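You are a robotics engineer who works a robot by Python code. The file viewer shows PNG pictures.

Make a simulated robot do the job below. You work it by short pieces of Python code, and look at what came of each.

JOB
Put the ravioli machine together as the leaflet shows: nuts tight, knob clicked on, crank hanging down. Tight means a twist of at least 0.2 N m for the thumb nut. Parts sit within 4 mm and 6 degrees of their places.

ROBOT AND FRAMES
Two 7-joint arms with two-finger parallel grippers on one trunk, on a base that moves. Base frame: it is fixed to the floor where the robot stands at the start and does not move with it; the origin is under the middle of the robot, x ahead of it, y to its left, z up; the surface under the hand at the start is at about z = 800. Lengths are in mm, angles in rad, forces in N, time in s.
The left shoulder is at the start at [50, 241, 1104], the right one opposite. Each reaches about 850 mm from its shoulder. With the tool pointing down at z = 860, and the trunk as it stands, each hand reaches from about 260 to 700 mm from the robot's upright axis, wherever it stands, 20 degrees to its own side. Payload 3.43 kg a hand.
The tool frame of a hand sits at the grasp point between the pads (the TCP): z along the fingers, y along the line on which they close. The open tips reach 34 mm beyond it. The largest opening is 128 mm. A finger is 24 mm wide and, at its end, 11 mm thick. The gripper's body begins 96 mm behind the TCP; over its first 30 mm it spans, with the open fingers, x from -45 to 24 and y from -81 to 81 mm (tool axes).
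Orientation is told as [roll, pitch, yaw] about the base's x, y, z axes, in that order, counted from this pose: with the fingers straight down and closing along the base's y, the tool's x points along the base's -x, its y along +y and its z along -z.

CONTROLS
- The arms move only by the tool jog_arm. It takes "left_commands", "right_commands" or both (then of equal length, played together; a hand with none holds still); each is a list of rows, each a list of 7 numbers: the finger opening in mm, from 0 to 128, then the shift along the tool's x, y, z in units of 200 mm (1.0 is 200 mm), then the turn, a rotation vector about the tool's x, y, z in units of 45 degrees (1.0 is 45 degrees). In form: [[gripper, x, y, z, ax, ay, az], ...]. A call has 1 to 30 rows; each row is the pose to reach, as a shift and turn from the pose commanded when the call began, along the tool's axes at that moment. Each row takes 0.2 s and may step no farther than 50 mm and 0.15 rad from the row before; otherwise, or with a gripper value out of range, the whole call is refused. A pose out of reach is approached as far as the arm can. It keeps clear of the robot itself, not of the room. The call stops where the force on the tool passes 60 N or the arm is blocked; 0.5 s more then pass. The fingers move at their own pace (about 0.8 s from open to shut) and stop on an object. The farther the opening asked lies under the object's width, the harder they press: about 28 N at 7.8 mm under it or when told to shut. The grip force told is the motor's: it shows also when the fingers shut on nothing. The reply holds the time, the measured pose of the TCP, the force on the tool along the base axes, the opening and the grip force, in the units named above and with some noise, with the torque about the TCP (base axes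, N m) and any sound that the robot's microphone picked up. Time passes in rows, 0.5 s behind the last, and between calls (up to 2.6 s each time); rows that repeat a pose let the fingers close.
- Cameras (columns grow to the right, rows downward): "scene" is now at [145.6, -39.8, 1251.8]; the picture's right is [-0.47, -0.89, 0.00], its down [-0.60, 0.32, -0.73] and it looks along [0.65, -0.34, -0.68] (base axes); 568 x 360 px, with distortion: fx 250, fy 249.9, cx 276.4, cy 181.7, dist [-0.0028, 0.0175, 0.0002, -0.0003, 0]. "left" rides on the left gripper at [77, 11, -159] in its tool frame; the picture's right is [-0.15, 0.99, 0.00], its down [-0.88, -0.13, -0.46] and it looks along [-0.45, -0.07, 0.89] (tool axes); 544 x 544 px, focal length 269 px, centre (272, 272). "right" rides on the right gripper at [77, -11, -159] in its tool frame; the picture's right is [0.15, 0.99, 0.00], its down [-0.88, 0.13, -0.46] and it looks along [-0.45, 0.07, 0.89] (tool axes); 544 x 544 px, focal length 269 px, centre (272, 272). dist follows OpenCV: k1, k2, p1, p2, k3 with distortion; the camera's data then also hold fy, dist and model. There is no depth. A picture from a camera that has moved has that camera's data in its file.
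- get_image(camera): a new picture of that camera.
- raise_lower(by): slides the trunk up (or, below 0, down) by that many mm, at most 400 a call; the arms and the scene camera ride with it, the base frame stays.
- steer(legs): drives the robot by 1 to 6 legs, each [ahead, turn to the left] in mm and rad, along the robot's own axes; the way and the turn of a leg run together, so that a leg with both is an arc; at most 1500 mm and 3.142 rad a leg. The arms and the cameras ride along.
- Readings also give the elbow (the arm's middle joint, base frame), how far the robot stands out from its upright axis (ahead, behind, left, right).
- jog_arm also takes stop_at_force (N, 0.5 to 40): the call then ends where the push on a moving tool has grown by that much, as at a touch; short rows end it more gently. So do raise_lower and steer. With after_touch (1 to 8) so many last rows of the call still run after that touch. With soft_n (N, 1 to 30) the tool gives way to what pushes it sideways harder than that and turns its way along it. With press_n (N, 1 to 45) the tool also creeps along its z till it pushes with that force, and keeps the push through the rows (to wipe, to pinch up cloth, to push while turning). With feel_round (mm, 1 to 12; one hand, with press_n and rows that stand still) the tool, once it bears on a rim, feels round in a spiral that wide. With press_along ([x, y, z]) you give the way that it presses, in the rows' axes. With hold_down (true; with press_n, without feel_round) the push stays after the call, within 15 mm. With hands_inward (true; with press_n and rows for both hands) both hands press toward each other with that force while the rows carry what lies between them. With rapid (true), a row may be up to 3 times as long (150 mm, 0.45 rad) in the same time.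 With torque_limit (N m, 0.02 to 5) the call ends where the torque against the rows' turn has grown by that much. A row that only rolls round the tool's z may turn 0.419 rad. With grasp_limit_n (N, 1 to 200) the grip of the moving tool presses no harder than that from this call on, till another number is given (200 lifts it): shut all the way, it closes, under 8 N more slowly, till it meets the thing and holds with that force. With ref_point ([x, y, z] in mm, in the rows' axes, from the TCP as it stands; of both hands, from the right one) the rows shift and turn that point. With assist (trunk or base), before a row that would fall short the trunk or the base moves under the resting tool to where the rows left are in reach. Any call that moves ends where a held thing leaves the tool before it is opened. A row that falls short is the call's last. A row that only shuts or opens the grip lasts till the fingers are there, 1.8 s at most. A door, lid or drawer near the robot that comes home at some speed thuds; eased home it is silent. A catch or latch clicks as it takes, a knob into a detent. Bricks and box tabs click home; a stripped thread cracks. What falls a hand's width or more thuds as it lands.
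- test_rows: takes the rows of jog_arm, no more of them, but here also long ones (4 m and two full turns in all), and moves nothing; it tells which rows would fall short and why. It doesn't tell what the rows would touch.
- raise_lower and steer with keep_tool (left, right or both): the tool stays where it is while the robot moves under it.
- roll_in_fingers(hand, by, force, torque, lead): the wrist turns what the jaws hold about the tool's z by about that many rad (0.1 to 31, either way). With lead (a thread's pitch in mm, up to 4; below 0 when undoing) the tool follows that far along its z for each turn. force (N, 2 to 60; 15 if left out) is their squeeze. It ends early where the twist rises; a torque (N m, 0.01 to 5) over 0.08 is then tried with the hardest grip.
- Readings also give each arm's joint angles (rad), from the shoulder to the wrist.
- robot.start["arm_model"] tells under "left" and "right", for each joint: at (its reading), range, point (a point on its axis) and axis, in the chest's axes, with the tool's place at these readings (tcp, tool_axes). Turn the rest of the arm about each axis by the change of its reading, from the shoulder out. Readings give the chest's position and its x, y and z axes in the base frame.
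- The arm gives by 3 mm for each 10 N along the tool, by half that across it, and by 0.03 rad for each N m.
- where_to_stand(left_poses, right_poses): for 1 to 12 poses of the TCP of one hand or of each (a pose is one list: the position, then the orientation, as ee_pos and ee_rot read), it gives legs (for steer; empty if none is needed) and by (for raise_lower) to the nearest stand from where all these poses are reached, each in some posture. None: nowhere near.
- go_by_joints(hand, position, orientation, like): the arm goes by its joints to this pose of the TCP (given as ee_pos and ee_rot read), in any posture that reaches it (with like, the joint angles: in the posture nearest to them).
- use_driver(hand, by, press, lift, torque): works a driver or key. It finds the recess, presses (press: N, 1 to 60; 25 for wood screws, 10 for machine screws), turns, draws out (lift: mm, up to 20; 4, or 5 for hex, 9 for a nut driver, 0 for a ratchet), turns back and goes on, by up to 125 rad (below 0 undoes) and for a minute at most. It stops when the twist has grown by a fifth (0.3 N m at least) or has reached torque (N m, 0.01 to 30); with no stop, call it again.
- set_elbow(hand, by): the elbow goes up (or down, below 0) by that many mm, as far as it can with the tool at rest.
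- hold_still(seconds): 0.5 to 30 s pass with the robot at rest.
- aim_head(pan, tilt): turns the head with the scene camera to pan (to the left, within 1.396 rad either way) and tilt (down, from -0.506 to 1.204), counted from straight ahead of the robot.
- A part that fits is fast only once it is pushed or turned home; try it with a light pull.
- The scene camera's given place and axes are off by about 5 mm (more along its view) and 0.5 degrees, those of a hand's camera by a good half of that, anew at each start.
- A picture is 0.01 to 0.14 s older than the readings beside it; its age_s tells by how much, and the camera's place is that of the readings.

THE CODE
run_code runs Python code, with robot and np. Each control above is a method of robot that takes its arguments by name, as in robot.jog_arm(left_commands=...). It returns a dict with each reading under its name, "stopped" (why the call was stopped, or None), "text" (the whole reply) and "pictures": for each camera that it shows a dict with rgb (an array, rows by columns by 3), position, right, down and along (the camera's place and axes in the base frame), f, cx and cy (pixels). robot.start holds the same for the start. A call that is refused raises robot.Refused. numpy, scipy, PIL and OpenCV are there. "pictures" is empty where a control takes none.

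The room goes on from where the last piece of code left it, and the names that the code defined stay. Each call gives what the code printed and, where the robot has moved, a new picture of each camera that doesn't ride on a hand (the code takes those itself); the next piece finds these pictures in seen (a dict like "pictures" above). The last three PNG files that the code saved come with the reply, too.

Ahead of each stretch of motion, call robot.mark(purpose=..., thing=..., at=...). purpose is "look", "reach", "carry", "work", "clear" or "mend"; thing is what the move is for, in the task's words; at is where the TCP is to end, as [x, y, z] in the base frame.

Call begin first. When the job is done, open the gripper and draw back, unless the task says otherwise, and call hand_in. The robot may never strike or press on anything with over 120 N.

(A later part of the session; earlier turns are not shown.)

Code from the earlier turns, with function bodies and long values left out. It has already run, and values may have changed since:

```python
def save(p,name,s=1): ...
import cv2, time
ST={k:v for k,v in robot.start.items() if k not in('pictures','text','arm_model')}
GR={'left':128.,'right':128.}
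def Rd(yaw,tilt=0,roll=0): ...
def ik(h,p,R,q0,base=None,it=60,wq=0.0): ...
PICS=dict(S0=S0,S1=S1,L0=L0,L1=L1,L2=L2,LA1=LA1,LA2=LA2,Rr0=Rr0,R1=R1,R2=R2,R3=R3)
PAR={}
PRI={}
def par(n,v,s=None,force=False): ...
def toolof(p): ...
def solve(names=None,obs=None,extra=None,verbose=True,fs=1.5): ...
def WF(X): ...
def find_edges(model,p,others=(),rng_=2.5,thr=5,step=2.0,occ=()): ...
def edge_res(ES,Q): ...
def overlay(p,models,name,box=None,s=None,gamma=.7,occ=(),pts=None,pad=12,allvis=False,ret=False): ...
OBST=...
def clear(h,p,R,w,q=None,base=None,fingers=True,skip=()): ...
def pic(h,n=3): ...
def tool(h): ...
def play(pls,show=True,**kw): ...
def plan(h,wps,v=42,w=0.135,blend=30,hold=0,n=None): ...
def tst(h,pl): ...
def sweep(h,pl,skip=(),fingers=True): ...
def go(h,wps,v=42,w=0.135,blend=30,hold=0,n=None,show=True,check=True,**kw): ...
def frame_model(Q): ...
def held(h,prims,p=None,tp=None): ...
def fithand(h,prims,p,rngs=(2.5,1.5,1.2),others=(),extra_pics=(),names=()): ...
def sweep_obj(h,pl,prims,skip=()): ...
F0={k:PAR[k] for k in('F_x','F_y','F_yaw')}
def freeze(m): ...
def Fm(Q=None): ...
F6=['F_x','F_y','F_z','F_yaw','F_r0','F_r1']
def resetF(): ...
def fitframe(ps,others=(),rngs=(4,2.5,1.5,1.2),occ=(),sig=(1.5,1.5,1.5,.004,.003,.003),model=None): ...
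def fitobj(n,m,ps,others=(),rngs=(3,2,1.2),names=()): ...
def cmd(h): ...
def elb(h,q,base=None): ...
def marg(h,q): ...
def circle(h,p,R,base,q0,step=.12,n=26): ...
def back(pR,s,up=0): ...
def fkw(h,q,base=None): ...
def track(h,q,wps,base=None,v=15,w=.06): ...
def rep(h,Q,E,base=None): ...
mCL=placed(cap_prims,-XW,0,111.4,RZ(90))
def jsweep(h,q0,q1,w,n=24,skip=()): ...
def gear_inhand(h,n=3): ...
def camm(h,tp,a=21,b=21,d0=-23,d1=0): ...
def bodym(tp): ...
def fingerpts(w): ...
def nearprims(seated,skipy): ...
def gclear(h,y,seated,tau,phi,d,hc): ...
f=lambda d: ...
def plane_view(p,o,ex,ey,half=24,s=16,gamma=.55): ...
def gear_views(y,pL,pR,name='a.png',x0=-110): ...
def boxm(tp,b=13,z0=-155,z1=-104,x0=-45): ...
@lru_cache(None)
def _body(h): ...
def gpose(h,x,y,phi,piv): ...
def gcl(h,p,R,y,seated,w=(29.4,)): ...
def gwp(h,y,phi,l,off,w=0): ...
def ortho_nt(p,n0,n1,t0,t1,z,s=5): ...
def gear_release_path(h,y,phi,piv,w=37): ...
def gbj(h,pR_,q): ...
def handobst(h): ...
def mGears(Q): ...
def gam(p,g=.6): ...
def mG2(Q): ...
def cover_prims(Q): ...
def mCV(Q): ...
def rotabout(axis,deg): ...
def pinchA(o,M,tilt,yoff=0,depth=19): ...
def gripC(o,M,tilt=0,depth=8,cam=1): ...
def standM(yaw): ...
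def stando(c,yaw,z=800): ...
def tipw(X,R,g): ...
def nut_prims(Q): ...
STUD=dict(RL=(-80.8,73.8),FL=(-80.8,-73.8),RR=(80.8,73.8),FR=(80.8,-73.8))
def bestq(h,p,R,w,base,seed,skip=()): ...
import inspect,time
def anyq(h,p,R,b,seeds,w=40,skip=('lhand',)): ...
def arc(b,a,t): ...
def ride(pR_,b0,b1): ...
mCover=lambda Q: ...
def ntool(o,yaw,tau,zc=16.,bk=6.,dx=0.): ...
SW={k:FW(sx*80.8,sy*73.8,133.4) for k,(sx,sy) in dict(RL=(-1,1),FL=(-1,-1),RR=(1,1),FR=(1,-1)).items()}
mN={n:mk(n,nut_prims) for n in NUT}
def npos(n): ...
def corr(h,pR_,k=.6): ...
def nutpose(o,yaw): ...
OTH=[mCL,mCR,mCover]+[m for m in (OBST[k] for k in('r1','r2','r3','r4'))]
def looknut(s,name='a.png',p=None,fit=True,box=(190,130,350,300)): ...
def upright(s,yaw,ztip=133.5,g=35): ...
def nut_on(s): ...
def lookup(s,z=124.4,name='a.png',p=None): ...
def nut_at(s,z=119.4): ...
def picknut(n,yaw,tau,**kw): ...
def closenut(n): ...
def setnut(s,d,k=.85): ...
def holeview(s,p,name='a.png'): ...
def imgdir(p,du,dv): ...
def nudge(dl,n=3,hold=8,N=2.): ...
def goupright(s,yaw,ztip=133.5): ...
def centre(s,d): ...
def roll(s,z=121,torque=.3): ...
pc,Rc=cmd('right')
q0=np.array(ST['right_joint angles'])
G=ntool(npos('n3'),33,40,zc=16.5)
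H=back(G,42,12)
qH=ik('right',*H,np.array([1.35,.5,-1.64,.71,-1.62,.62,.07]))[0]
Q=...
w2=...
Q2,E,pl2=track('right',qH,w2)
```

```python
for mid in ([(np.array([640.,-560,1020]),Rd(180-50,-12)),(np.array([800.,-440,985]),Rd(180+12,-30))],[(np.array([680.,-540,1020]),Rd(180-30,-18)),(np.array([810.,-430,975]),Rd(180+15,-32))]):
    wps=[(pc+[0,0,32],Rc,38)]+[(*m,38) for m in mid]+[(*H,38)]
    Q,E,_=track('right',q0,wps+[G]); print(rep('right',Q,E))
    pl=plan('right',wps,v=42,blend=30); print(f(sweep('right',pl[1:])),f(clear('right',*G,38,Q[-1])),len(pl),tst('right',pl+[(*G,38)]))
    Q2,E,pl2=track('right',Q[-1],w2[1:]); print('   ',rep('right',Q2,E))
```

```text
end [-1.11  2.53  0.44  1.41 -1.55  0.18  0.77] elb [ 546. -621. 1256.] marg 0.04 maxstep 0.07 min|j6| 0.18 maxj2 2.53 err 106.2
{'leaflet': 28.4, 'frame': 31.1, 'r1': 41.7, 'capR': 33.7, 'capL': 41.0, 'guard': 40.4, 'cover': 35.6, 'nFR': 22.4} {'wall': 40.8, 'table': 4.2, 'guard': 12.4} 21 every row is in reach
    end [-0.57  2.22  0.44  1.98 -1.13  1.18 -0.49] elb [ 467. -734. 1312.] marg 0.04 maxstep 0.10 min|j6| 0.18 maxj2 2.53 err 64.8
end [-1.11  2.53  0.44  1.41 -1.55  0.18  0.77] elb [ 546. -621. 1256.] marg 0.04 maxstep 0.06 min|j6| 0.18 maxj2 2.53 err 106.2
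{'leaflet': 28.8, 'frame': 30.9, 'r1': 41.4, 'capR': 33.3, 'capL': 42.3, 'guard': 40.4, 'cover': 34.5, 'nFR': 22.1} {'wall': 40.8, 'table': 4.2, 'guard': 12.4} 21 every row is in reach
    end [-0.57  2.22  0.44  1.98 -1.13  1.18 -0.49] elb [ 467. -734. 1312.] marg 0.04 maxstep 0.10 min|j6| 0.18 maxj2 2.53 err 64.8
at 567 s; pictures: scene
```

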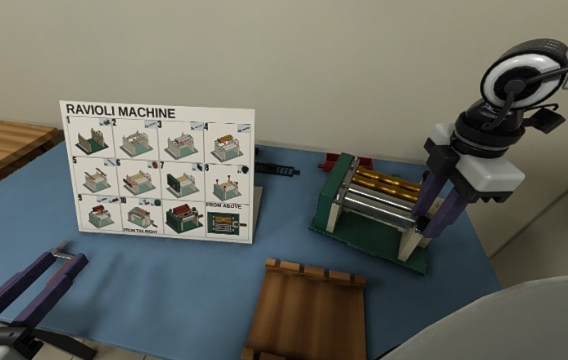

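```python
qu=track('right',q0,[(pc+[0,0,55],Rc,38)])[0][-1]
for pm,ym,tm in [([720,-500,1050],15,25),([700,-520,1050],0,20),([760,-470,1050],20,30),([660,-560,1040],0,15),([800,-440,1060],25,32)]:
    Mi=(np.array(pm,float),Rd(180+ym,-tm))
    for seed in ([1.3,1.1,-1.4,1.6,-1.5,1.3,.5],[1.0,1.2,-1.,1.6,-1.5,1.3,.5]):
        qm,e,a=ik('right',*Mi,np.array(seed)); Q,E,_=track('right',qm,[(np.array([840.,-395,960]),Rd(180+28,-36)),H,G])
        zs=[fkw('right',qu+(qm-qu)*s)[0][2].round() for s in np.linspace(0,1,7)]
        print(pm,qm.round(2),min(jsweep('right',qu,qm,40).items(),key=lambda x:x[1]),min(zs),rep('right',Q,E))
```

```text
[720, -500, 1050] [ 1.64  1.24 -1.3   1.91 -1.76  1.58  0.82] ('nFR', 23.6) 990.0 end [ 1.27  0.5  -1.39  0.73 -1.86  0.7   0.14] elb [ 556. -570. 1076.] marg 0.43 maxstep 0.09 min|j6| 0.70 maxj2 1.23 err 0.0
[720, -500, 1050] [ 1.35  1.19 -0.95  1.91 -1.84  1.7   0.79] ('nFR', 29.1) 998.0 end [ 1.17  0.47 -1.1   0.73 -2.07  0.79  0.08] elb [ 549. -566. 1054.] marg 0.32 maxstep 0.09 min|j6| 0.79 maxj2 1.19 err 0.0
[700, -520, 1050] [ 1.66  1.22 -1.3   1.92 -1.74  1.74  1.08] ('nFR', 19.0) 989.0 end [ 1.27  0.5  -1.39  0.73 -1.86  0.7   0.14] elb [ 556. -570. 1076.] marg 0.28 maxstep 0.09 min|j6| 0.70 maxj2 1.22 err 0.0
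[700, -520, 1050] [ 1.38  1.17 -0.95  1.92 -1.82  1.86  1.06] ('nFR', 26.6) 997.0 end [ 1.17  0.47 -1.1   0.73 -2.07  0.79  0.09] elb [ 549. -566. 1054.] marg 0.16 maxstep 0.09 min|j6| 0.79 maxj2 1.17 err 0.0
[760, -470, 1050] [ 1.63  1.16 -1.33  1.81 -1.83  1.46  0.72] ('r3', 23.0) 986.0 end [ 1.27  0.5  -1.41  0.73 -1.85  0.69  0.14] elb [ 557. -570. 1077.] marg 0.56 maxstep 0.09 min|j6| 0.69 maxj2 1.16 err 0.0
[760, -470, 1050] [ 1.36  1.11 -0.99  1.81 -1.92  1.58  0.68] ('nFR', 32.0) 995.0 end [ 1.17  0.47 -1.11  0.73 -2.06  0.78  0.09] elb [ 550. -566. 1055.] marg 0.44 maxstep 0.09 min|j6| 0.78 maxj2 1.11 err 0.0
[660, -560, 1040] [ 1.64  1.37 -1.27  2.01 -1.63  1.77  1.05] ('nFR', 19.1) 995.0 end [ 1.26  0.49 -1.38  0.73 -1.87  0.7   0.14] elb [ 556. -570. 1075.] marg 0.25 maxstep 0.09 min|j6| 0.70 maxj2 1.37 err 0.0
[660, -560, 1040] [ 1.32  1.34 -0.9   2.01 -1.68  1.85  1.04] ('nFR', 28.4) 1004.0 end [ 1.16  0.46 -1.09  0.73 -2.08  0.79  0.08] elb [ 549. -565. 1053.] marg 0.16 maxstep 0.09 min|j6| 0.79 maxj2 1.33 err 0.0
[800, -440, 1060] [ 1.63  1.05 -1.33  1.63 -1.83  1.39  0.57] ('frame', 18.2) 987.0 end [ 1.27  0.5  -1.4   0.73 -1.86  0.7   0.14] elb [ 556. -570. 1076.] marg 0.62 maxstep 0.09 min|j6| 0.70 maxj2 1.04 err 0.0
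[800, -440, 1060] [ 1.4   0.99 -1.    1.63 -1.95  1.52  0.53] ('frame', 28.2) 998.0 end [ 1.17  0.47 -1.11  0.73 -2.06  0.78  0.09] elb [ 549. -566. 1054.] marg 0.49 maxstep 0.09 min|j6| 0.78 maxj2 0.99 err 0.0
at 567 s; pictures: none, as the robot has not moved
```

```python
qu=track('right',q0,[(pc+[0,0,72],Rc,38)])[0][-1]
Mi=(np.array([760,-470,1058.]),Rd(180+20,-30)); qm=ik('right',*Mi,np.array([1.6,1.16,-1.33,1.8,-1.83,1.46,.72]))[0]
js=jsweep('right',qu,qm,40); print(js); assert min(js.values())>28
robot.mark(purpose='clear',thing='thumb nut',at=[float(x) for x in pc+[0,0,72]])
r=go('right',[(pc+[0,0,72],Rc,ST['right_width'])],v=32)
robot.mark(purpose='reach',thing='thumb nut',at=[float(x) for x in G[0]])
r=gbj('right',Mi,qm)
wps=[(np.array([850.,-395,955]),Rd(180+28,-37),GR['right']),(*H,GR['right'])]
pl=plan('right',wps,v=42,blend=40); c_=f(sweep('right',pl)); print(c_); assert min(c_.values())>18
r=play({'right':pl}); print(ST['right_joint angles'],ST['right_elbow'])
p=pic('right'); resetF(); fitobj('n3',mN['n3'],[gam(p)],rngs=(2.5,1.5)); print(npos('n3')); overlay(p,[mN['n3']],'a.png',pad=40,s=8,gamma=.55); save(gam(p),'r.png',2)
```

```text
{'frame': 39.9, 'r2': 37.1, 'r1': 48.6, 'r3': 33.8, 'r4': 37.2, 'capR': 41.9, 'capL': 36.5, 'gears': 49.0, 'cover': 41.6, 'nRR': 65.6, 'nFR': 40.7}
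R t 568.0 p [532.9, -636.5, 1036.1] r [0.002, 0.005, 1.553] F [0.0, -0.1, -0.2] T [0.01, -0.01, -0.01] w 38.0 g 0.1 stop: None
   > right joints allow a turn about the tool's z of: [0.873, -5.411]
   > stops so far: 1
   err [1.2  0.49 1.23] [ 0.94 -0.94  1.89]
R t 570.9 p [759.5, -469.7, 1058.1] r [0.004, 0.519, -2.785] F [0.2, -0.7, -0.5] T [0.03, 0.01, 0.0] w 38.0 g 0.0 stop: None
   > stops so far: 1
[1.637, 1.152, -1.316, 1.796, -1.817, 1.484, 0.709] err [1.8  2.61 1.07] [-3.84  3.55  2.63]
{'leaflet': 36.7, 'guard': 40.4}
R t 573.1 p [904.9, -334.0, 881.5] r [0.003, 0.699, -2.564] F [-0.9, -0.1, -0.4] T [-0.04, -0.01, -0.03] w 38.0 g 0.1 stop: None
   > right joints allow a turn about the tool's z of: [2.793, -3.316]
   > stops so far: 1
   err [-0.15  2.91  0.35] [ 0.17 -1.62  0.  ]
[1.325, 0.665, -1.426, 1.044, -1.946, 0.791, 0.328] [558.6, -621.4, 1096.6]
cost 3.8 n 65
n3_x=941.1±0.2; n3_y=-308.9±0.2; n3_yaw=0.0001±0.0500
[ 941.05 -308.92  800.  ]
a.png box (214, 183, 321, 291) s 8
at 573 s; pictures: scene, a.png, r.png
```

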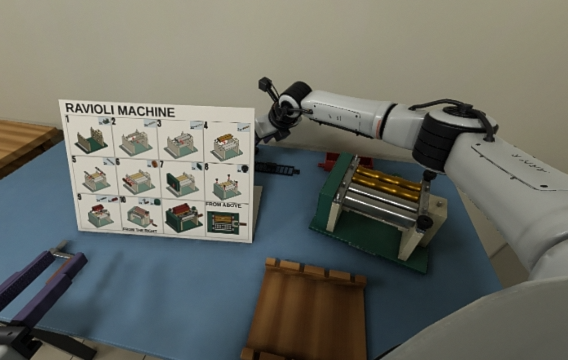

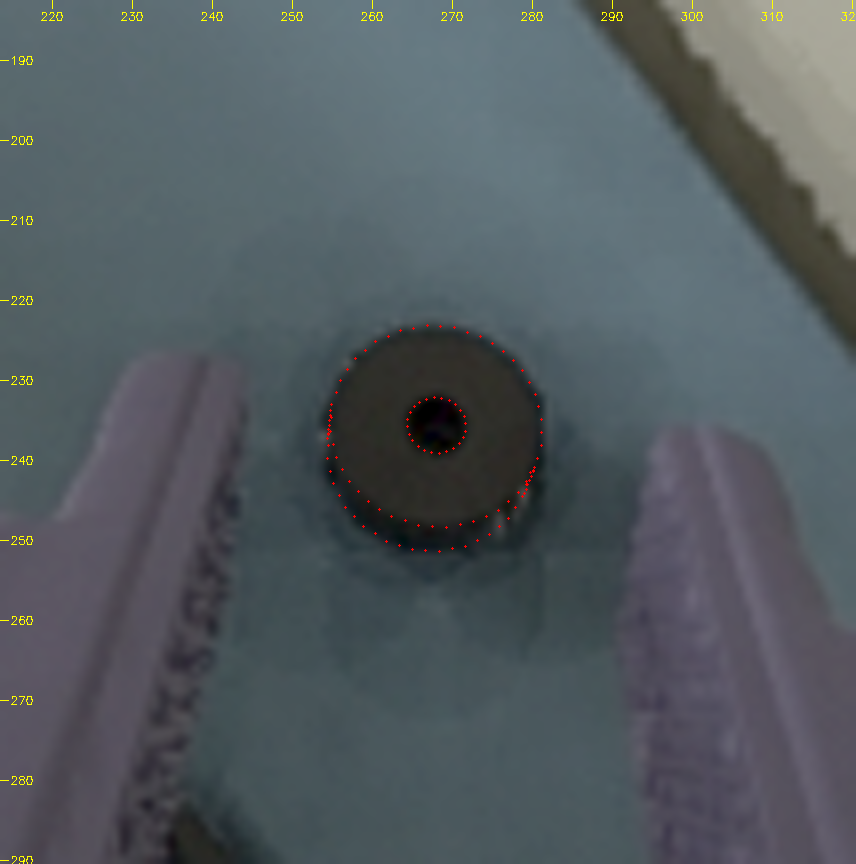

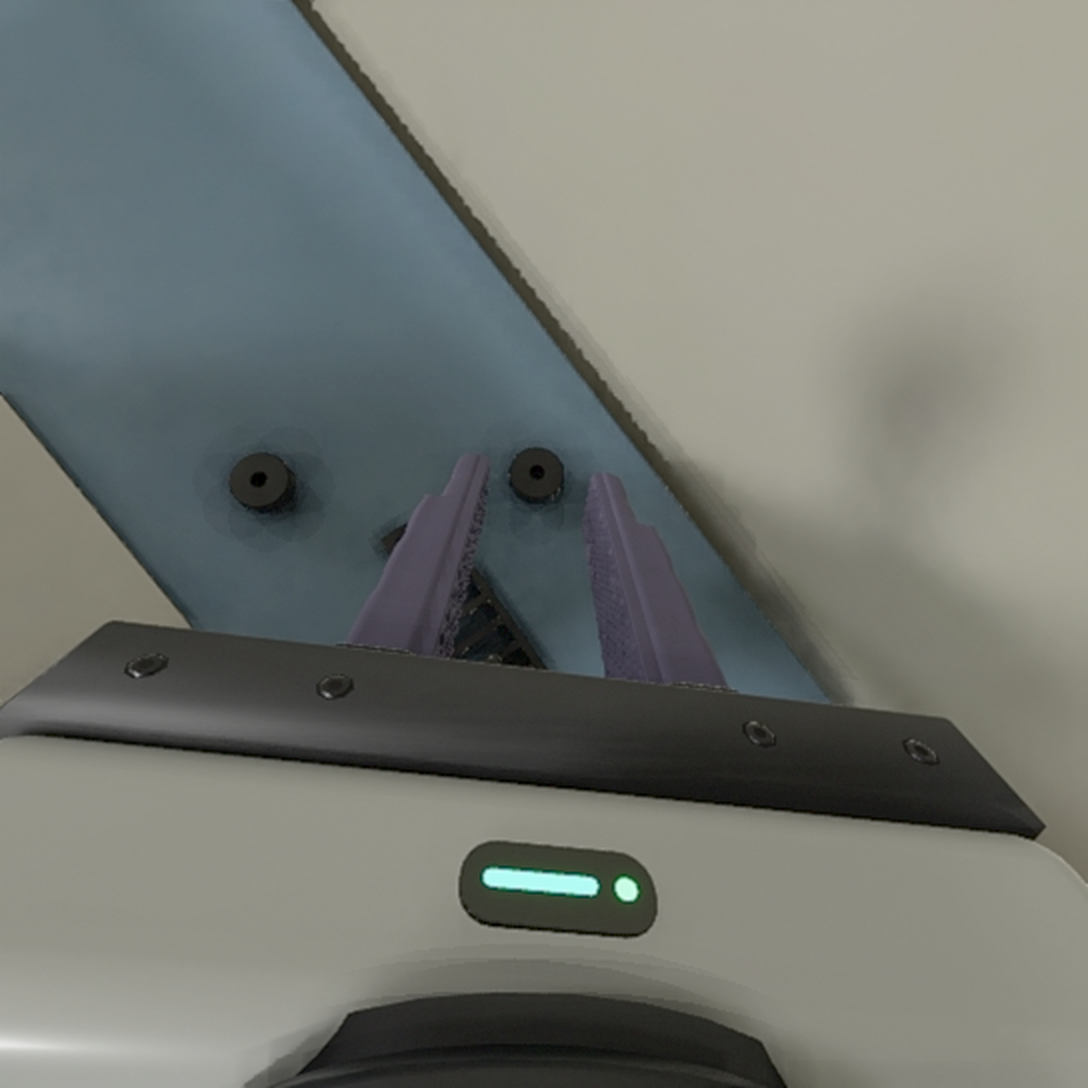

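```python
c=picknut('n3',33,40,zc=16.3,dx=1.5)
assert abs(c[1])<2 and abs(c[0]+1.5)<3 and 24<c[2]<30.5
closenut('n3')
pc,Rc=cmd('right'); Hs=nutpose(SW['FL']+[0,0,9],76)
wps=[(pc+[-4,-8,50],Rc,0),nutpose([810,-430,950],42),nutpose([680,-480,965],68),nutpose(SW['FL']+[8,2,24],75),Hs]
pl=plan('right',wps,v=42,blend=35)
Q,E,_=track('right',np.array(ST['right_joint angles']),wps+[nutpose(SW['FL']-[0,0,9],76)]); print(rep('right',Q,E))
print(f(sweep('right',pl[1:])),f(sweep_obj('right',pl[1:],nut_prims)),tst('right',pl),len(pl))
print(f(clear('right',*nutpose(SW['FL']-[0,0,9],76),35,Q[-1])))
```

```text
R t 574.6 p [927.0, -319.8, 839.3] r [0.001, 0.699, -2.566] F [0.1, -0.2, -0.4] T [-0.02, -0.03, -0.03] w 38.0 g 0.1 stop: None
   > right joints allow a turn about the tool's z of: [2.967, -3.142]
   > stops so far: 1
   err [0.91 3.09 1.39] [ 0.62 -3.58  0.64]
cost 2.2 n 54
n3_x=942.4±0.2; n3_y=-308.7±0.2; n3_yaw=0.0000±0.0500
disc in tool [-3.15  1.33 29.17]
R t 575.9 p [927.0, -319.8, 839.0] r [0.003, 0.699, -2.566] F [1.0, 0.1, 0.2] T [0.0, 0.04, -0.01] w 24.3 g 4.9 stop: None
   > right joints allow a turn about the tool's z of: [2.967, -3.142]
   > stops so far: 1
   err [0.88 3.12 1.18] [ 0.28 -3.44  0.43]
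cost 2.0 n 38
n3_x=941.7±0.2; n3_y=-307.5±0.2; n3_yaw=0.0001±0.0500
[ 941.67 -307.49  800.  ] [-2.98 -0.01 29.04]
a.png box (229, 211, 305, 290) s 8
end [ 1.34  1.76 -1.41  2.13 -1.15  0.9  -0.68] elb [ 353. -861. 1168.] marg 0.38 maxstep 0.09 min|j6| 0.71 maxj2 1.76 err 0.0
{'leaflet': 43.8, 'frame': 15.0, 'table': 44.9, 'r1': 31.4, 'capL': 29.0, 'gears': 31.0, 'cover': 22.8} {'frame': 9.6, 'table': 38.9, 'r1': 27.7, 'capL': 23.0, 'gears': 27.0, 'guard': 44.4, 'cover': 15.1} every row is in reach 13
{'frame': 14.8, 'r2': 25.9, 'r1': 15.7, 'capL': 8.8, 'gears': 11.0, 'cover': 5.3}
at 576 s; pictures: scene, a.png
```

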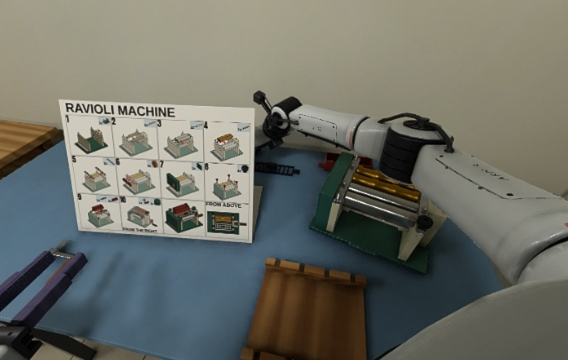

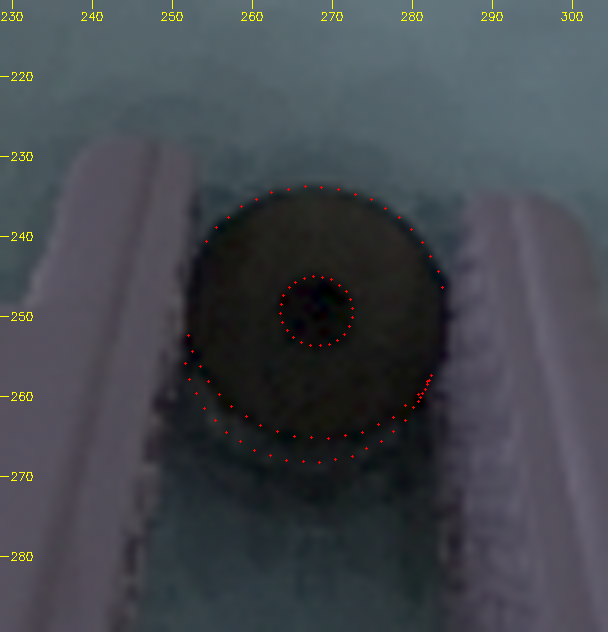

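```python
wps[-1]=nutpose(SW['FL']+[0,0,7],76); pl=plan('right',wps,v=42,blend=35)
robot.mark(purpose='carry',thing='thumb nut',at=[float(x) for x in nutpose(SW['FL']-[0,0,9],76)[0]])
r=play({'right':pl},grasp_limit_n=20)
p,d=looknut('FL',box=(200,170,340,310))
S=pic('scene'); overlay(S,[held('right',nut_prims,tp=tool('right')),frame_model],'b.png',box=(315,165,370,215),gamma=.6,s=20)
```

```text
R t 578.8 p [611.6, -511.5, 980.2] r [0.001, 0.698, -1.814] F [1.3, -0.4, -0.6] T [0.01, 0.04, 0.02] w 23.9 g 17.8 stop: None
   > right joints allow a turn about the tool's z of: [3.665, -2.269]
   > stops so far: 1
   err [ 0.72  1.77 -0.36] [-1.19  0.57 -2.14]
cost 4.1 n 49
H_x=0.2±0.6; H_y=-0.1±0.3; H_z=-0.1±0.9; H_r0=-0.0006±0.0182; H_r1=0.0147±0.0283; H_r2=-0.0005±0.0188
frame shift [ 0.06  1.23  0.82  5.05  0.46 -0.12] med res [(58, np.float64(0.3))]
nut rel. stud (frame axes) [-1.19  0.62  6.04] axis [0.01 0.   1.  ]
a.png box (200, 170, 340, 310) s 10
b.png box (315, 165, 370, 215) s 20
at 579 s; pictures: scene, a.png, b.png
```

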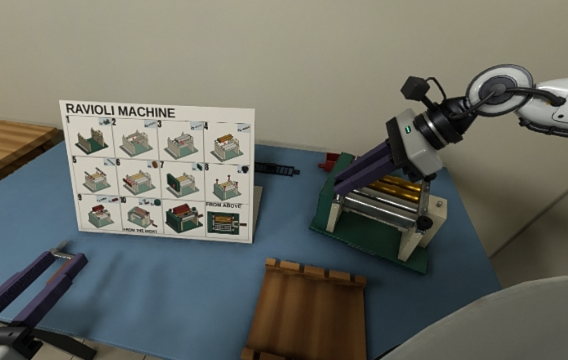

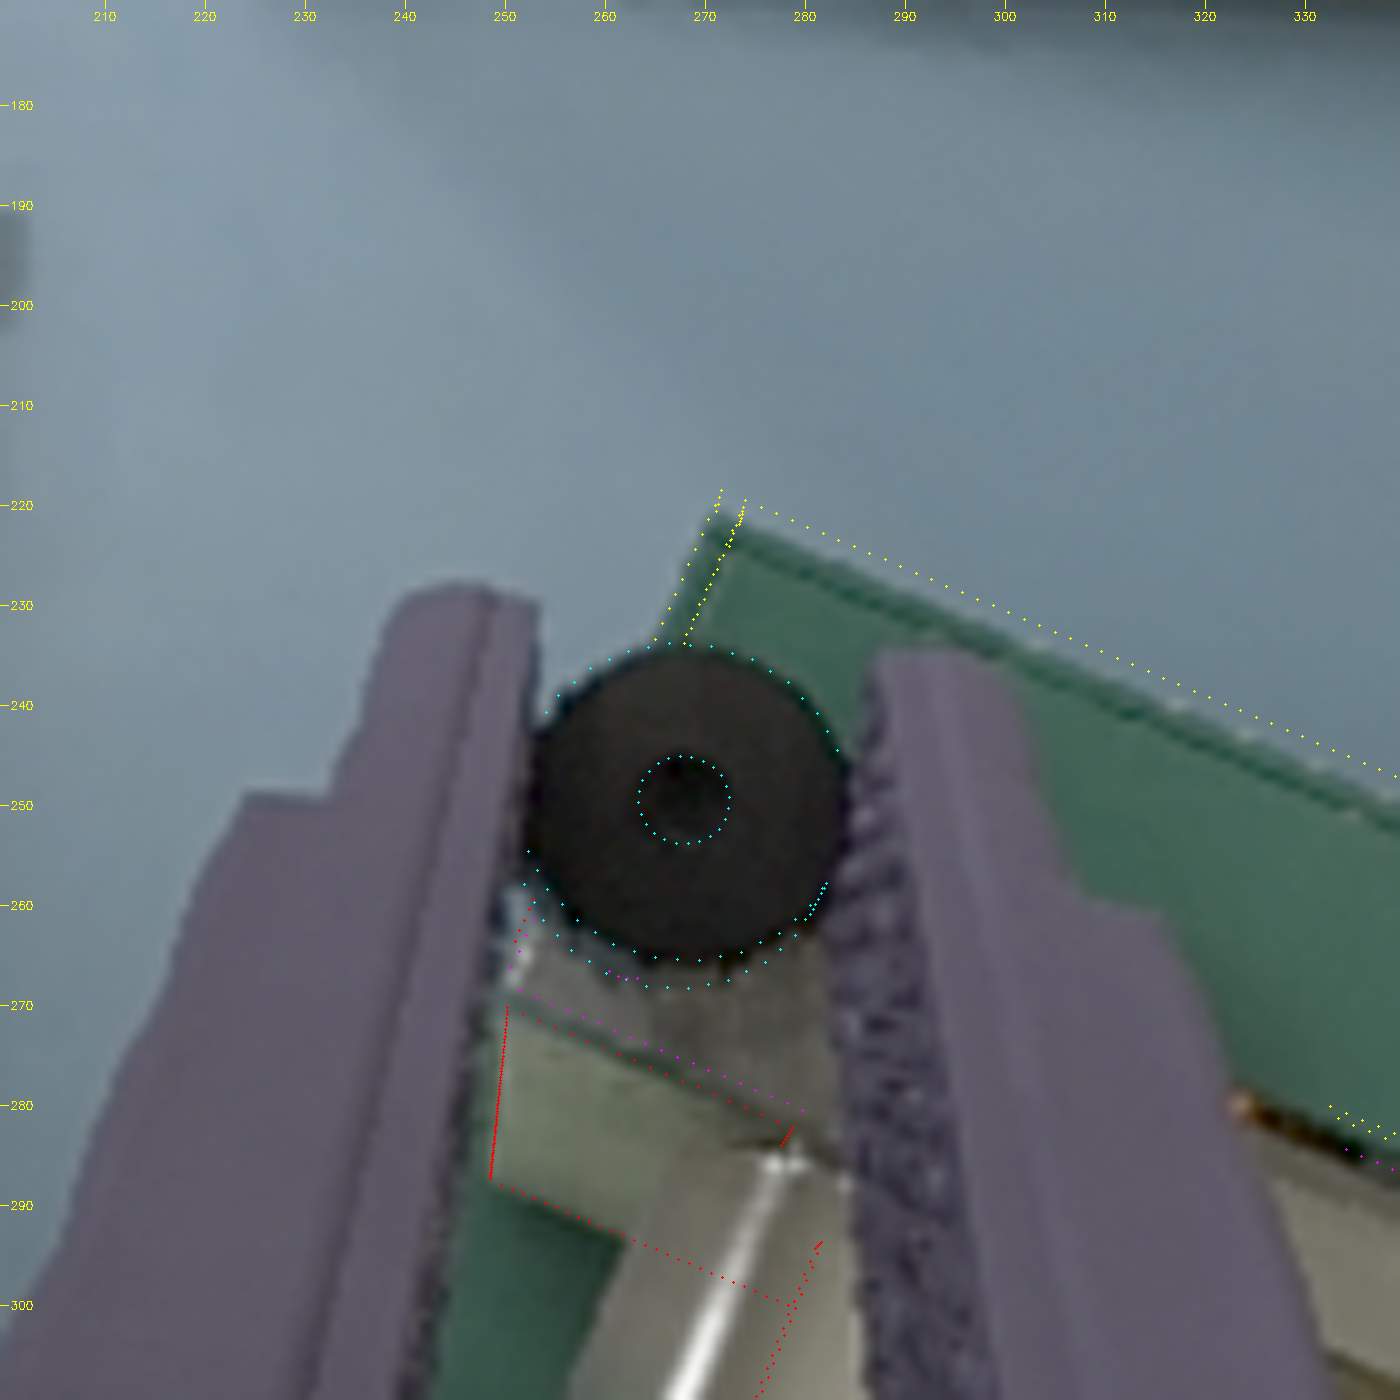

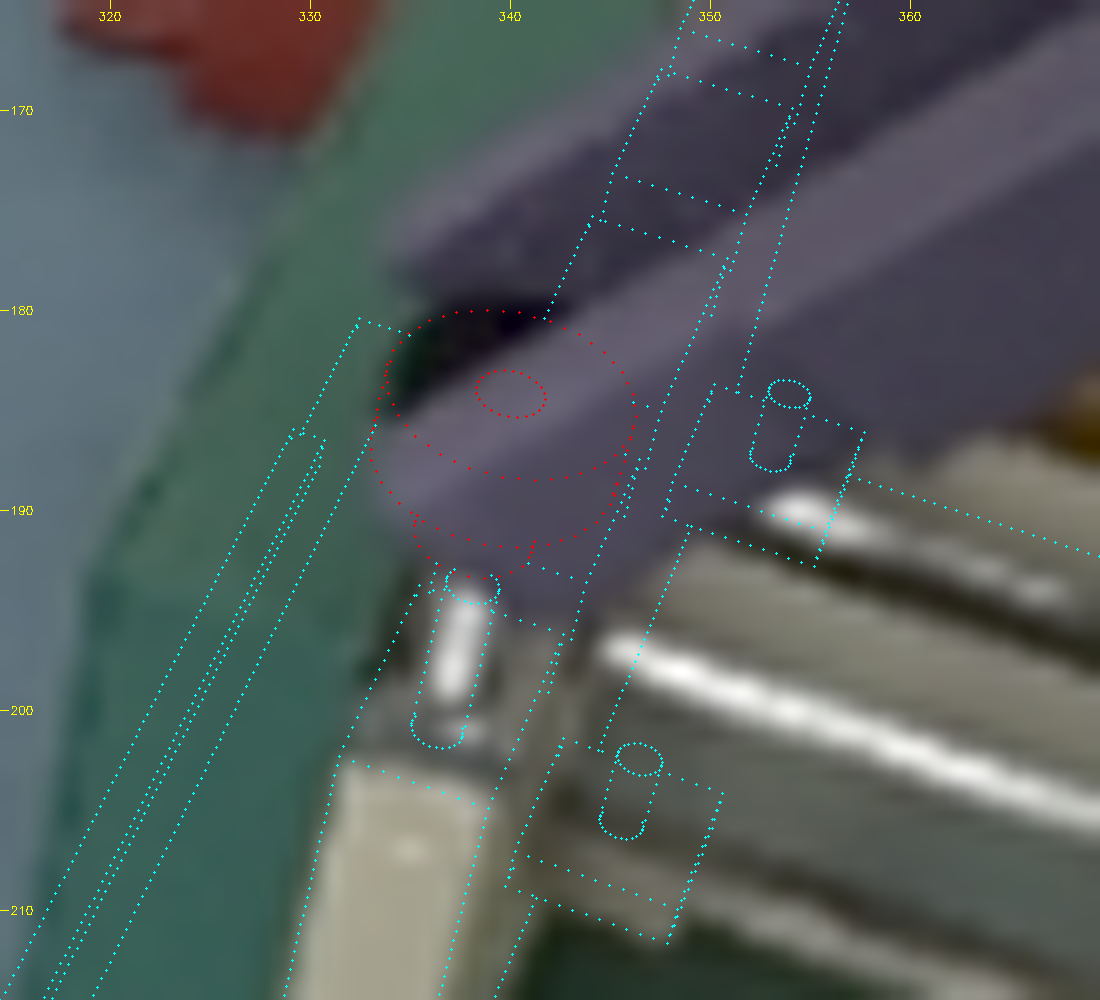

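```python
pFL=p
for k,v in list(PICS.items())[-42:]:
    if v['cam']=='right': tp,tR=toolof(v); print(k,tp.round(),tR[:,2].round(2),round(v['w']))
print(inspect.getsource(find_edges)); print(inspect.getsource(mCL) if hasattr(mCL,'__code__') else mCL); print(mCL(PAR))
```

```text
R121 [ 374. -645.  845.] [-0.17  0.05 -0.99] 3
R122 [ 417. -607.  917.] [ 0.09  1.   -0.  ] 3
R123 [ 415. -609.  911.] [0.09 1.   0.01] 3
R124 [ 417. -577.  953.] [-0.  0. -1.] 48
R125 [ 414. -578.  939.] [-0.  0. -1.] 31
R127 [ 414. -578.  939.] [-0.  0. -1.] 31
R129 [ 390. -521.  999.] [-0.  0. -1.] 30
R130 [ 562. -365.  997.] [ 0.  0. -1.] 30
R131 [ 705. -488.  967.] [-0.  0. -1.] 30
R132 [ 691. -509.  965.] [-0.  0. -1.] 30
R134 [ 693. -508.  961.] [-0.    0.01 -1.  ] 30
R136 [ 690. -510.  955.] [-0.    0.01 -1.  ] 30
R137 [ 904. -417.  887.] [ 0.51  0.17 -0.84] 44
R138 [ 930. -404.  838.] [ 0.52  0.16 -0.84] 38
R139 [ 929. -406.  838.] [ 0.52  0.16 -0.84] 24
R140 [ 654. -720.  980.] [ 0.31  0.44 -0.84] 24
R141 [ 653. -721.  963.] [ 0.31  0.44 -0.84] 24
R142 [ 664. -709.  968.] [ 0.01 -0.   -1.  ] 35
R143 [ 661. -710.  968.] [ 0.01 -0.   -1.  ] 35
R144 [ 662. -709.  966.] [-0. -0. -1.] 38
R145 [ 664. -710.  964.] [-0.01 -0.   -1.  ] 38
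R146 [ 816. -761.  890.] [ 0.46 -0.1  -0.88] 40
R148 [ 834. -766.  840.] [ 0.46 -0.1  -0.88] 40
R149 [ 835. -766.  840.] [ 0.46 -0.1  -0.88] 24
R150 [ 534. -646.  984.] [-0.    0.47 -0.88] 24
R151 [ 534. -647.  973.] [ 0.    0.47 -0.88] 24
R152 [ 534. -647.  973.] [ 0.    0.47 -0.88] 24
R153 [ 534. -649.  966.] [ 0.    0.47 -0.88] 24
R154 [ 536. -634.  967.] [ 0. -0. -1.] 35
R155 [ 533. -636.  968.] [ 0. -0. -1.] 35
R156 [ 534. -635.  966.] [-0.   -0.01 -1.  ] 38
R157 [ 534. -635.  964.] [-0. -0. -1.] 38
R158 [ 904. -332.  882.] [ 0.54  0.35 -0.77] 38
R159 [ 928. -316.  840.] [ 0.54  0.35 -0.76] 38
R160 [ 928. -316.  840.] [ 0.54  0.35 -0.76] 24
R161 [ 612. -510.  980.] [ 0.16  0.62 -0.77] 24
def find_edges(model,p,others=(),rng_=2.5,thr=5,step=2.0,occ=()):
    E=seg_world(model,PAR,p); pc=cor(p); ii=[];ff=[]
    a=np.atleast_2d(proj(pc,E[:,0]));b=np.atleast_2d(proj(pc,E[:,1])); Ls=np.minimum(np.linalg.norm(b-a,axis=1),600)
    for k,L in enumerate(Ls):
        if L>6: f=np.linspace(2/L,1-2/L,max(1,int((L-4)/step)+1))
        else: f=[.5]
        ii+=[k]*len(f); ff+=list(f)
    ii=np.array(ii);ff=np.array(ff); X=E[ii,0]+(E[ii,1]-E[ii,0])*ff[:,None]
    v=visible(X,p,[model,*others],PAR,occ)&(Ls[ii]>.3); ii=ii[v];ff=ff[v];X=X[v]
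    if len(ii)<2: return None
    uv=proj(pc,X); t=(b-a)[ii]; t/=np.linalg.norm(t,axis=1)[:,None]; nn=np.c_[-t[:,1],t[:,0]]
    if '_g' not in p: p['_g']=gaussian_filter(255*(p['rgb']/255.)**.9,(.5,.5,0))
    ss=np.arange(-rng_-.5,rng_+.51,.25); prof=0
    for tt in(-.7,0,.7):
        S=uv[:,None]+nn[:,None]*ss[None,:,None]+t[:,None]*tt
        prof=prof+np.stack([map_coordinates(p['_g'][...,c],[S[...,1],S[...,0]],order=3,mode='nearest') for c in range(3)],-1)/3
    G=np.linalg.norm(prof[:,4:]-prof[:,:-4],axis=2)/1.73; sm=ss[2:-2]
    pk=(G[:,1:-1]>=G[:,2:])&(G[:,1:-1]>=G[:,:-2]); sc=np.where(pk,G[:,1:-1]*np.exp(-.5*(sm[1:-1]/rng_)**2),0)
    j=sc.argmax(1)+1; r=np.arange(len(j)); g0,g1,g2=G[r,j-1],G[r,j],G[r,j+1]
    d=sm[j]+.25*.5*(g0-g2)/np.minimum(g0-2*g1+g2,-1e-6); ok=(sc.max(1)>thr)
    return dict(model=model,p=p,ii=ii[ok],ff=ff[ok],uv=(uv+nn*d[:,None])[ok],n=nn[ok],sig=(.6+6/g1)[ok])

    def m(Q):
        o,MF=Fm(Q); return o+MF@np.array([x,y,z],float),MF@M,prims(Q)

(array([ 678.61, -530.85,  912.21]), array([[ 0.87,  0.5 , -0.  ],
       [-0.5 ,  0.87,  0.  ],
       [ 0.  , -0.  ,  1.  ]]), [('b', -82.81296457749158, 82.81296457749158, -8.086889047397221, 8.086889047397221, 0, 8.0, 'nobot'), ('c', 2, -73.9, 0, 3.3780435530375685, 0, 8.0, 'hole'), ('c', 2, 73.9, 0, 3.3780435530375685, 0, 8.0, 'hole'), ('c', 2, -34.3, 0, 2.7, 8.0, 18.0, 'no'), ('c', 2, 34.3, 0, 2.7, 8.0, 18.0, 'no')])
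at 579 s; pictures: none, as the robot has not moved
```

```python
for k,v in dict(Cx=-120.5,Cy=0,Cz=15.8).items(): par(k,v,2,True)
for k in('Cr','Cl'): par(k,0,.02,True)
for k in('Lx','Ly','Rx','Ry'): par(k,0,.7,True)
def cover_loc(Q): return np.array([Q['Cx'],Q['Cy'],Q['Cz']]),cv2.Rodrigues(np.array([0,Q['Cl'],Q['Cr']]))[0]
capP=mCL(PAR)[2]; resetF(); capM=Fm()[1].T@mCL(PAR)[1]
def cap_loc(s): return lambda Q:(np.array([(-80.8 if s=='L' else 80.8)+Q[s+'x'],Q[s+'y'],111.4]),capM)
def onF(loc,prims,FM=None):
    def m(Q):
        o,M=Fm(Q) if FM is None else FM; t,Ml=loc(Q); return o+M@t,M@Ml,prims(Q)
    return m
FP={}
for k in('R140','R141','R142','R143','R150','R154','R155','R144','R157'):
    resetF(); pp=PICS[k]; fitframe([pp],OTH[:7]); FP[k]=Fm()
for rg in(3,1.8,1.2):
    ES=[]
    for k,FM in FP.items():
        pp=PICS[k]; fr=(lambda FM:lambda Q:(*FM,frame_model(Q)[2]))(FM)
        ms=[onF(cover_loc,cover_prims,FM),onF(cap_loc('L'),lambda Q:capP,FM),onF(cap_loc('R'),lambda Q:capP,FM)]
        for m in ms: ES.append(find_edges(m,pp,[x for x in ms if x is not m]+[fr]+OTH[3:],rng_=rg))
    ES=[e for e in ES if e]
    solve(['Cx','Cy','Cz','Cr','Cl','Lx','Ly','Rx','Ry'],obs=[],extra=lambda Q:edge_res(ES,Q)*.5,fs=max(.6,rg*.4),verbose=rg<1.5)
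mCover=onF(cover_loc,cover_prims); mCL=onF(cap_loc('L'),lambda Q:capP); mCR=onF(cap_loc('R'),lambda Q:capP)
OTH[:3]=[mCL,mCR,mCover]; OBST['cover']=mCover
resetF(); fitframe([PICS['R140']],OTH[:7]); overlay(PICS['R140'],[frame_model,mCover,mCL,mCR],'a.png',box=(85,15,295,110),gamma=.55,s=7); overlay(PICS['R140'],[frame_model,mCover,mCL,mCR],'b.png',box=(70,225,240,310),gamma=.55,s=8)
```

```text
frame shift [ 0.82  0.86  0.27  1.28 -0.31  0.79] med res [(329, np.float64(0.24))]
frame shift [ 0.07 -0.37  1.17  1.44  1.    2.16] med res [(349, np.float64(0.27))]
frame shift [ 0.13  0.04  0.14 -0.9  -0.09  2.29] med res [(304, np.float64(0.2))]
frame shift [-0.7  -1.14  0.09 -0.17  0.04  0.81] med res [(290, np.float64(0.19))]
frame shift [-0.06 -0.22  1.43 -1.37  2.06 -0.49] med res [(167, np.float64(0.31))]
frame shift [ 0.07  1.7  -0.36  1.48  0.29  0.64] med res [(320, np.float64(0.23))]
frame shift [-1.5  -0.68  1.22 -3.63  0.47  0.5 ] med res [(272, np.float64(0.29))]
frame shift [ 0.15  0.3   1.16 -2.9   3.15  0.17] med res [(565, np.float64(0.26))]
frame shift [ 0.03  1.05 -0.19  0.03  1.39 -2.29] med res [(429, np.float64(0.27))]
cost 72.0 n 3085
Cx=-118.0±0.4; Cy=-0.4±0.1; Cz=13.8±0.2; Cr=0.0±0.0; Cl=-0.0±0.0; Lx=0.4±0.0; Ly=-0.5±0.1; Rx=0.2±0.1; Ry=-0.1±0.3
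frame shift [ 0.82  0.85  0.27  1.27 -0.32  0.79] med res [(330, np.float64(0.24))]
a.png box (85, 15, 295, 110) s 7
b.png box (70, 225, 240, 310) s 8
at 579 s; pictures: a.png, b.png
```

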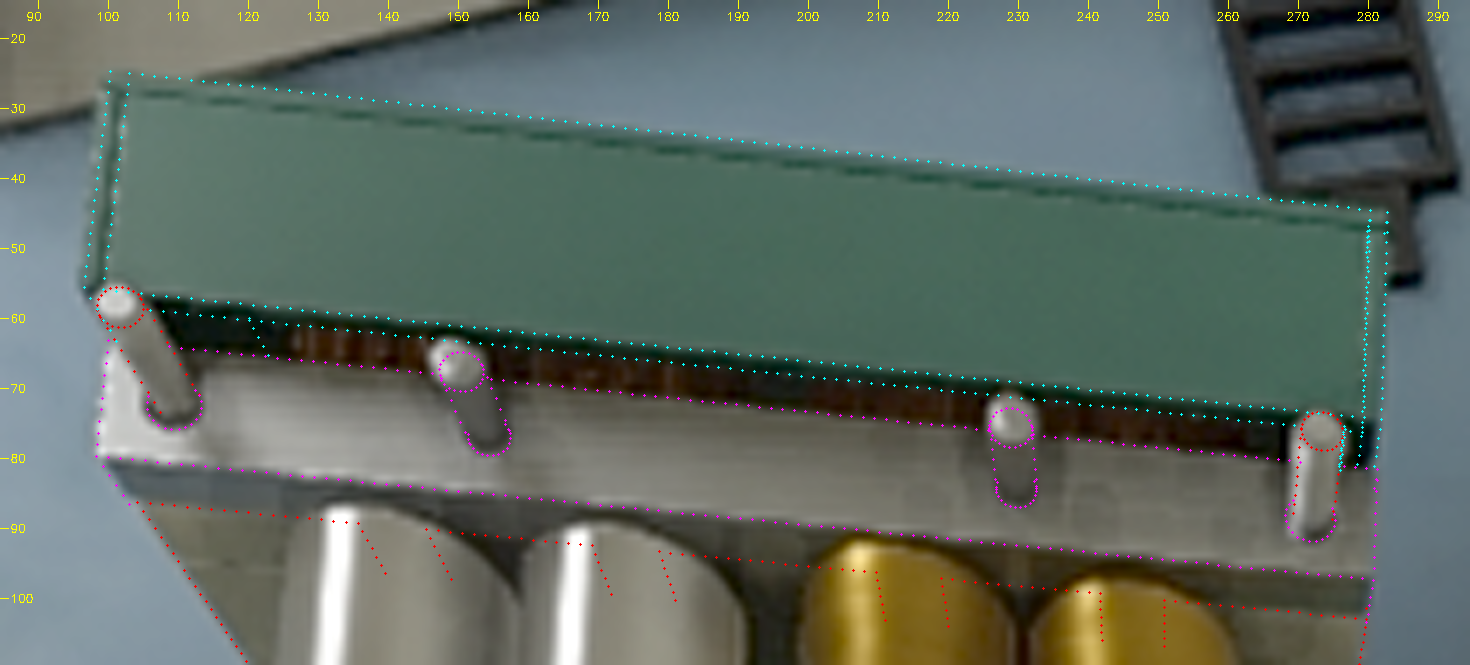

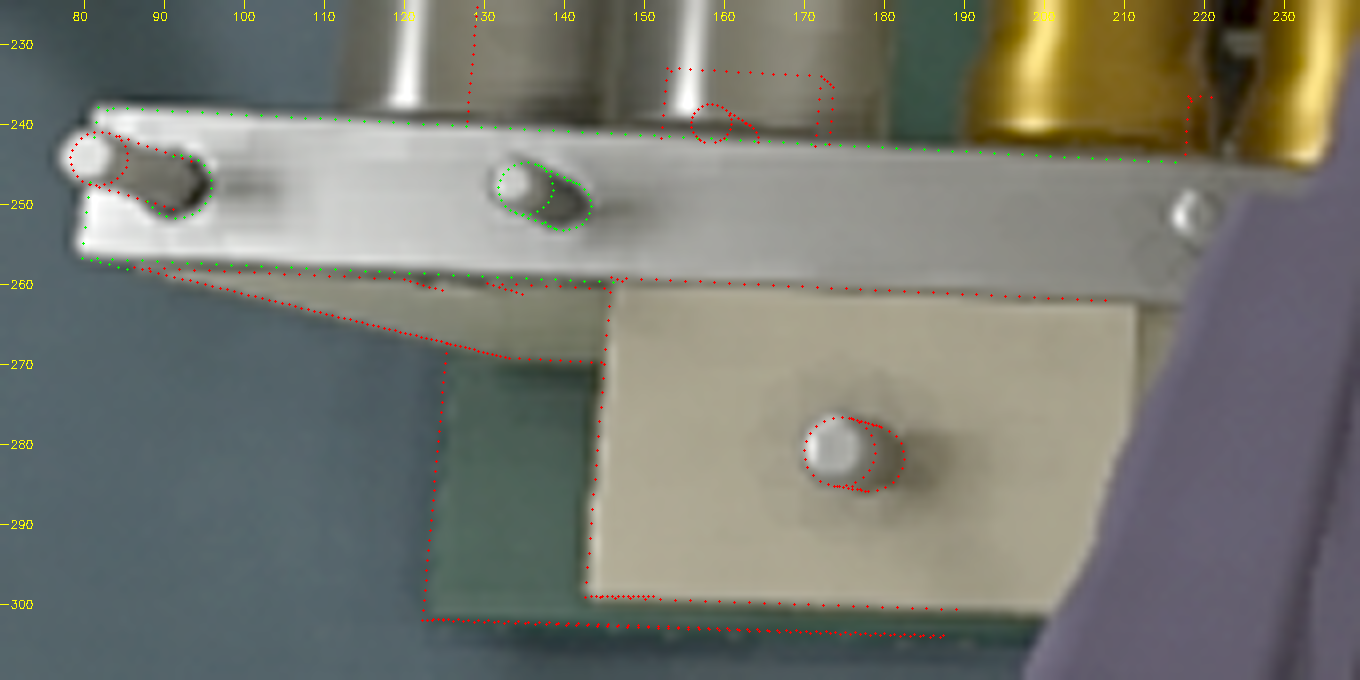

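```python
print({k:round(PAR[k],4) for k in('Cx','Cy','Cz','Cr','Cl','Lx','Ly','Rx','Ry')})
capP=[x if not(x[0]=='c' and x[7]=='no') else (*x[:6],19.3,'no') for x in capP]
def fitmach(ps,others=(),rngs=(4,2.5,1.5,1.2),sig=(1.5,1.5,1.5,.004,.003,.003),occ=()):
    for n,s in zip(F6,sig): PRI[n]=(F0[n],s)
    ms=[frame_model,mCL,mCR,mCover]
    for rg in rngs:
        ES=[find_edges(m,p,[x for x in ms if x is not m]+OTH[3:]+list(others),rng_=rg,thr=6,occ=occ) for p in ps for m in ms]; ES=[e for e in ES if e]
        solve(F6,obs=[],extra=lambda Q:edge_res(ES,Q)*.6,fs=max(.8,rg*.6),verbose=False)
    print('frame shift',np.array([PAR[n]-F0[n] for n in F6])*[1,1,1,1000,1000,1000],'med res',[(len(e['ii']),float(np.median(np.abs(edge_res([e],PAR)*e['sig'])).round(2))) for e in ES])
def looknut(s,name='a.png',p=None,fit=True,box=(190,130,350,300)):
    p=p or pic('right'); resetF(); pg=gam(p)
    m=fithand('right',nut_prims,pg,rngs=(1.8,1.2)) if fit else held('right',nut_prims,p)
    fitmach([p],[freeze(m)])
    o,M,_=m(PAR); d=WF(o)-[*STUD[s],133.4]; print('nut rel. stud (frame axes)',d,'axis',(Fm()[1].T@M[:,2]).round(3))
    if name: overlay(p,[frame_model,m,*OTH[:3]],name,box=box,gamma=.55)
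    return p,Fm()[1]@d
p,d=looknut('FL',p=pFL,box=(225,205,480,340))
p,d2=looknut('FL',name=None); print(d,d2)
```

```text
{'Cx': -118.0033, 'Cy': -0.4429, 'Cz': 13.7938, 'Cr': 0.0027, 'Cl': -0.023, 'Lx': 0.4499, 'Ly': -0.4708, 'Rx': 0.2253, 'Ry': -0.1186}
cost 4.2 n 48
H_x=0.2±0.6; H_y=-0.1±0.3; H_z=-0.1±0.9; H_r0=-0.0008±0.0183; H_r1=0.0146±0.0284; H_r2=-0.0006±0.0188
frame shift [-0.17 -0.06  1.03  2.77  0.96  1.14] med res [(51, 0.4), (128, 0.15), (226, 0.38)]
nut rel. stud (frame axes) [-2.3   0.01  5.76] axis [0.01 0.   1.  ]
a.png box (225, 205, 480, 340) s 5
cost 4.1 n 48
H_x=0.2±0.6; H_y=-0.1±0.3; H_z=-0.1±0.9; H_r0=-0.0007±0.0183; H_r1=0.0141±0.0283; H_r2=-0.0005±0.0188
frame shift [-0.17 -0.06  1.02  2.76  0.94  1.13] med res [(52, 0.41), (128, 0.15), (227, 0.36)]
nut rel. stud (frame axes) [-2.31  0.    5.77] axis [0.01 0.   1.  ]
[1.15 1.99 5.76] [1.15 2.   5.77]
at 579 s; pictures: a.png
```

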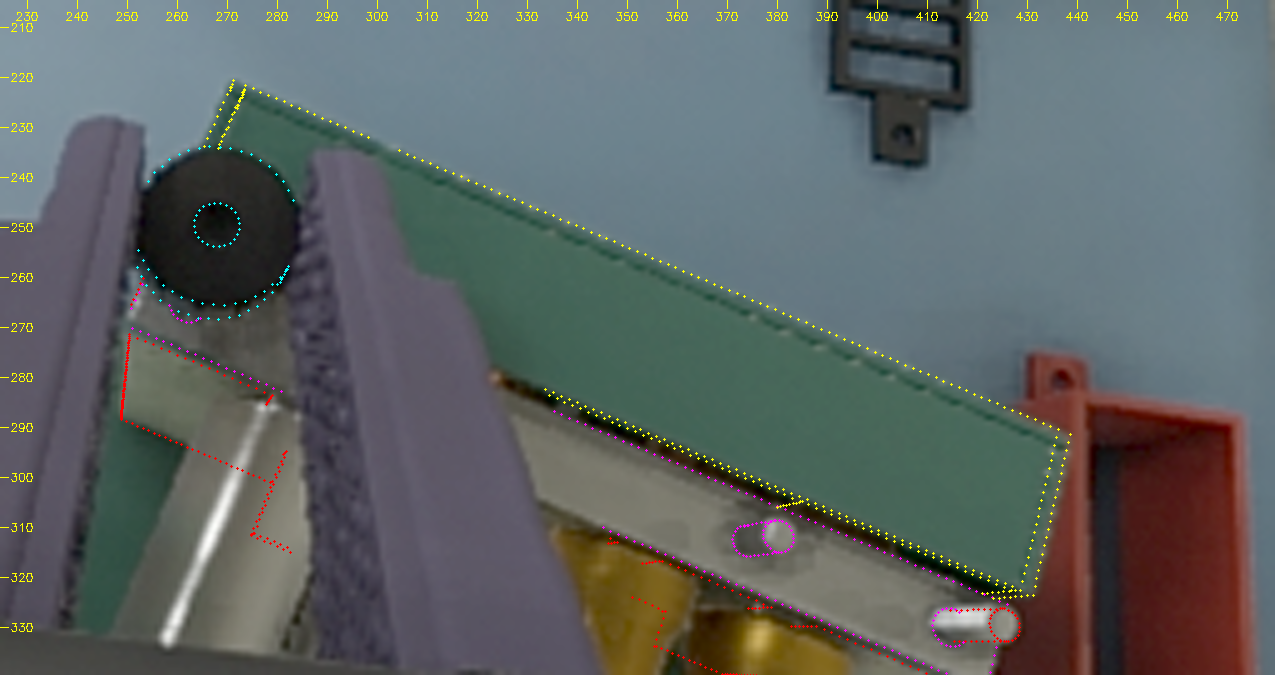

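```python
def setnut(s,d,k=.9):
    pc,Rc=cmd('right'); z0=tool('right')[0][2]; dl=k*np.array([-d[0],-d[1],0]); h=d[2]
    pl=plan('right',[(pc+dl+[0,0,-max(.5,h-4.5)],Rc),(pc+dl+[0,0,-h-12],Rc)],v=3,blend=.5)
    r=play({'right':pl},stop_at_force=2.5); print('sank',z0-tool('right')[0][2])
    return looknut(s,box=(225,200,315,290))
p,d=setnut('FL',d)
```

```text
R t 580.5 p [610.2, -513.6, 972.5] r [0.001, 0.698, -1.812] F [0.1, 0.6, -0.2] T [-0.01, -0.04, -0.01] w 23.9 g 18.2 stop: stopped in row 6 (right hand): the force on the tool changed by as much as was asked; the commanded pose now lies on the row's line, as far along as the tool got
   > right joints allow a turn about the tool's z of: [3.665, -2.269]
   > stops so far: 1
   > stopped in row 6 (right hand): the force on the tool changed by as much as was asked; the commanded pose now lies on the row's line, as far along as the tool got
sank 7.149891369551256
cost 4.0 n 47
H_x=0.2±0.6; H_y=0.0±0.3; H_z=-0.1±0.9; H_r0=-0.0007±0.0182; H_r1=0.0111±0.0293; H_r2=-0.0006±0.0188
frame shift [-0.6  -0.36  1.63  1.15  0.98  1.1 ] med res [(55, 0.35), (127, 0.11), (248, 0.33)]
nut rel. stud (frame axes) [-0.58 -0.48 -2.03] axis [0.01 0.   1.  ]
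a.png box (225, 200, 315, 290) s 12
at 580 s; pictures: scene, a.png
```

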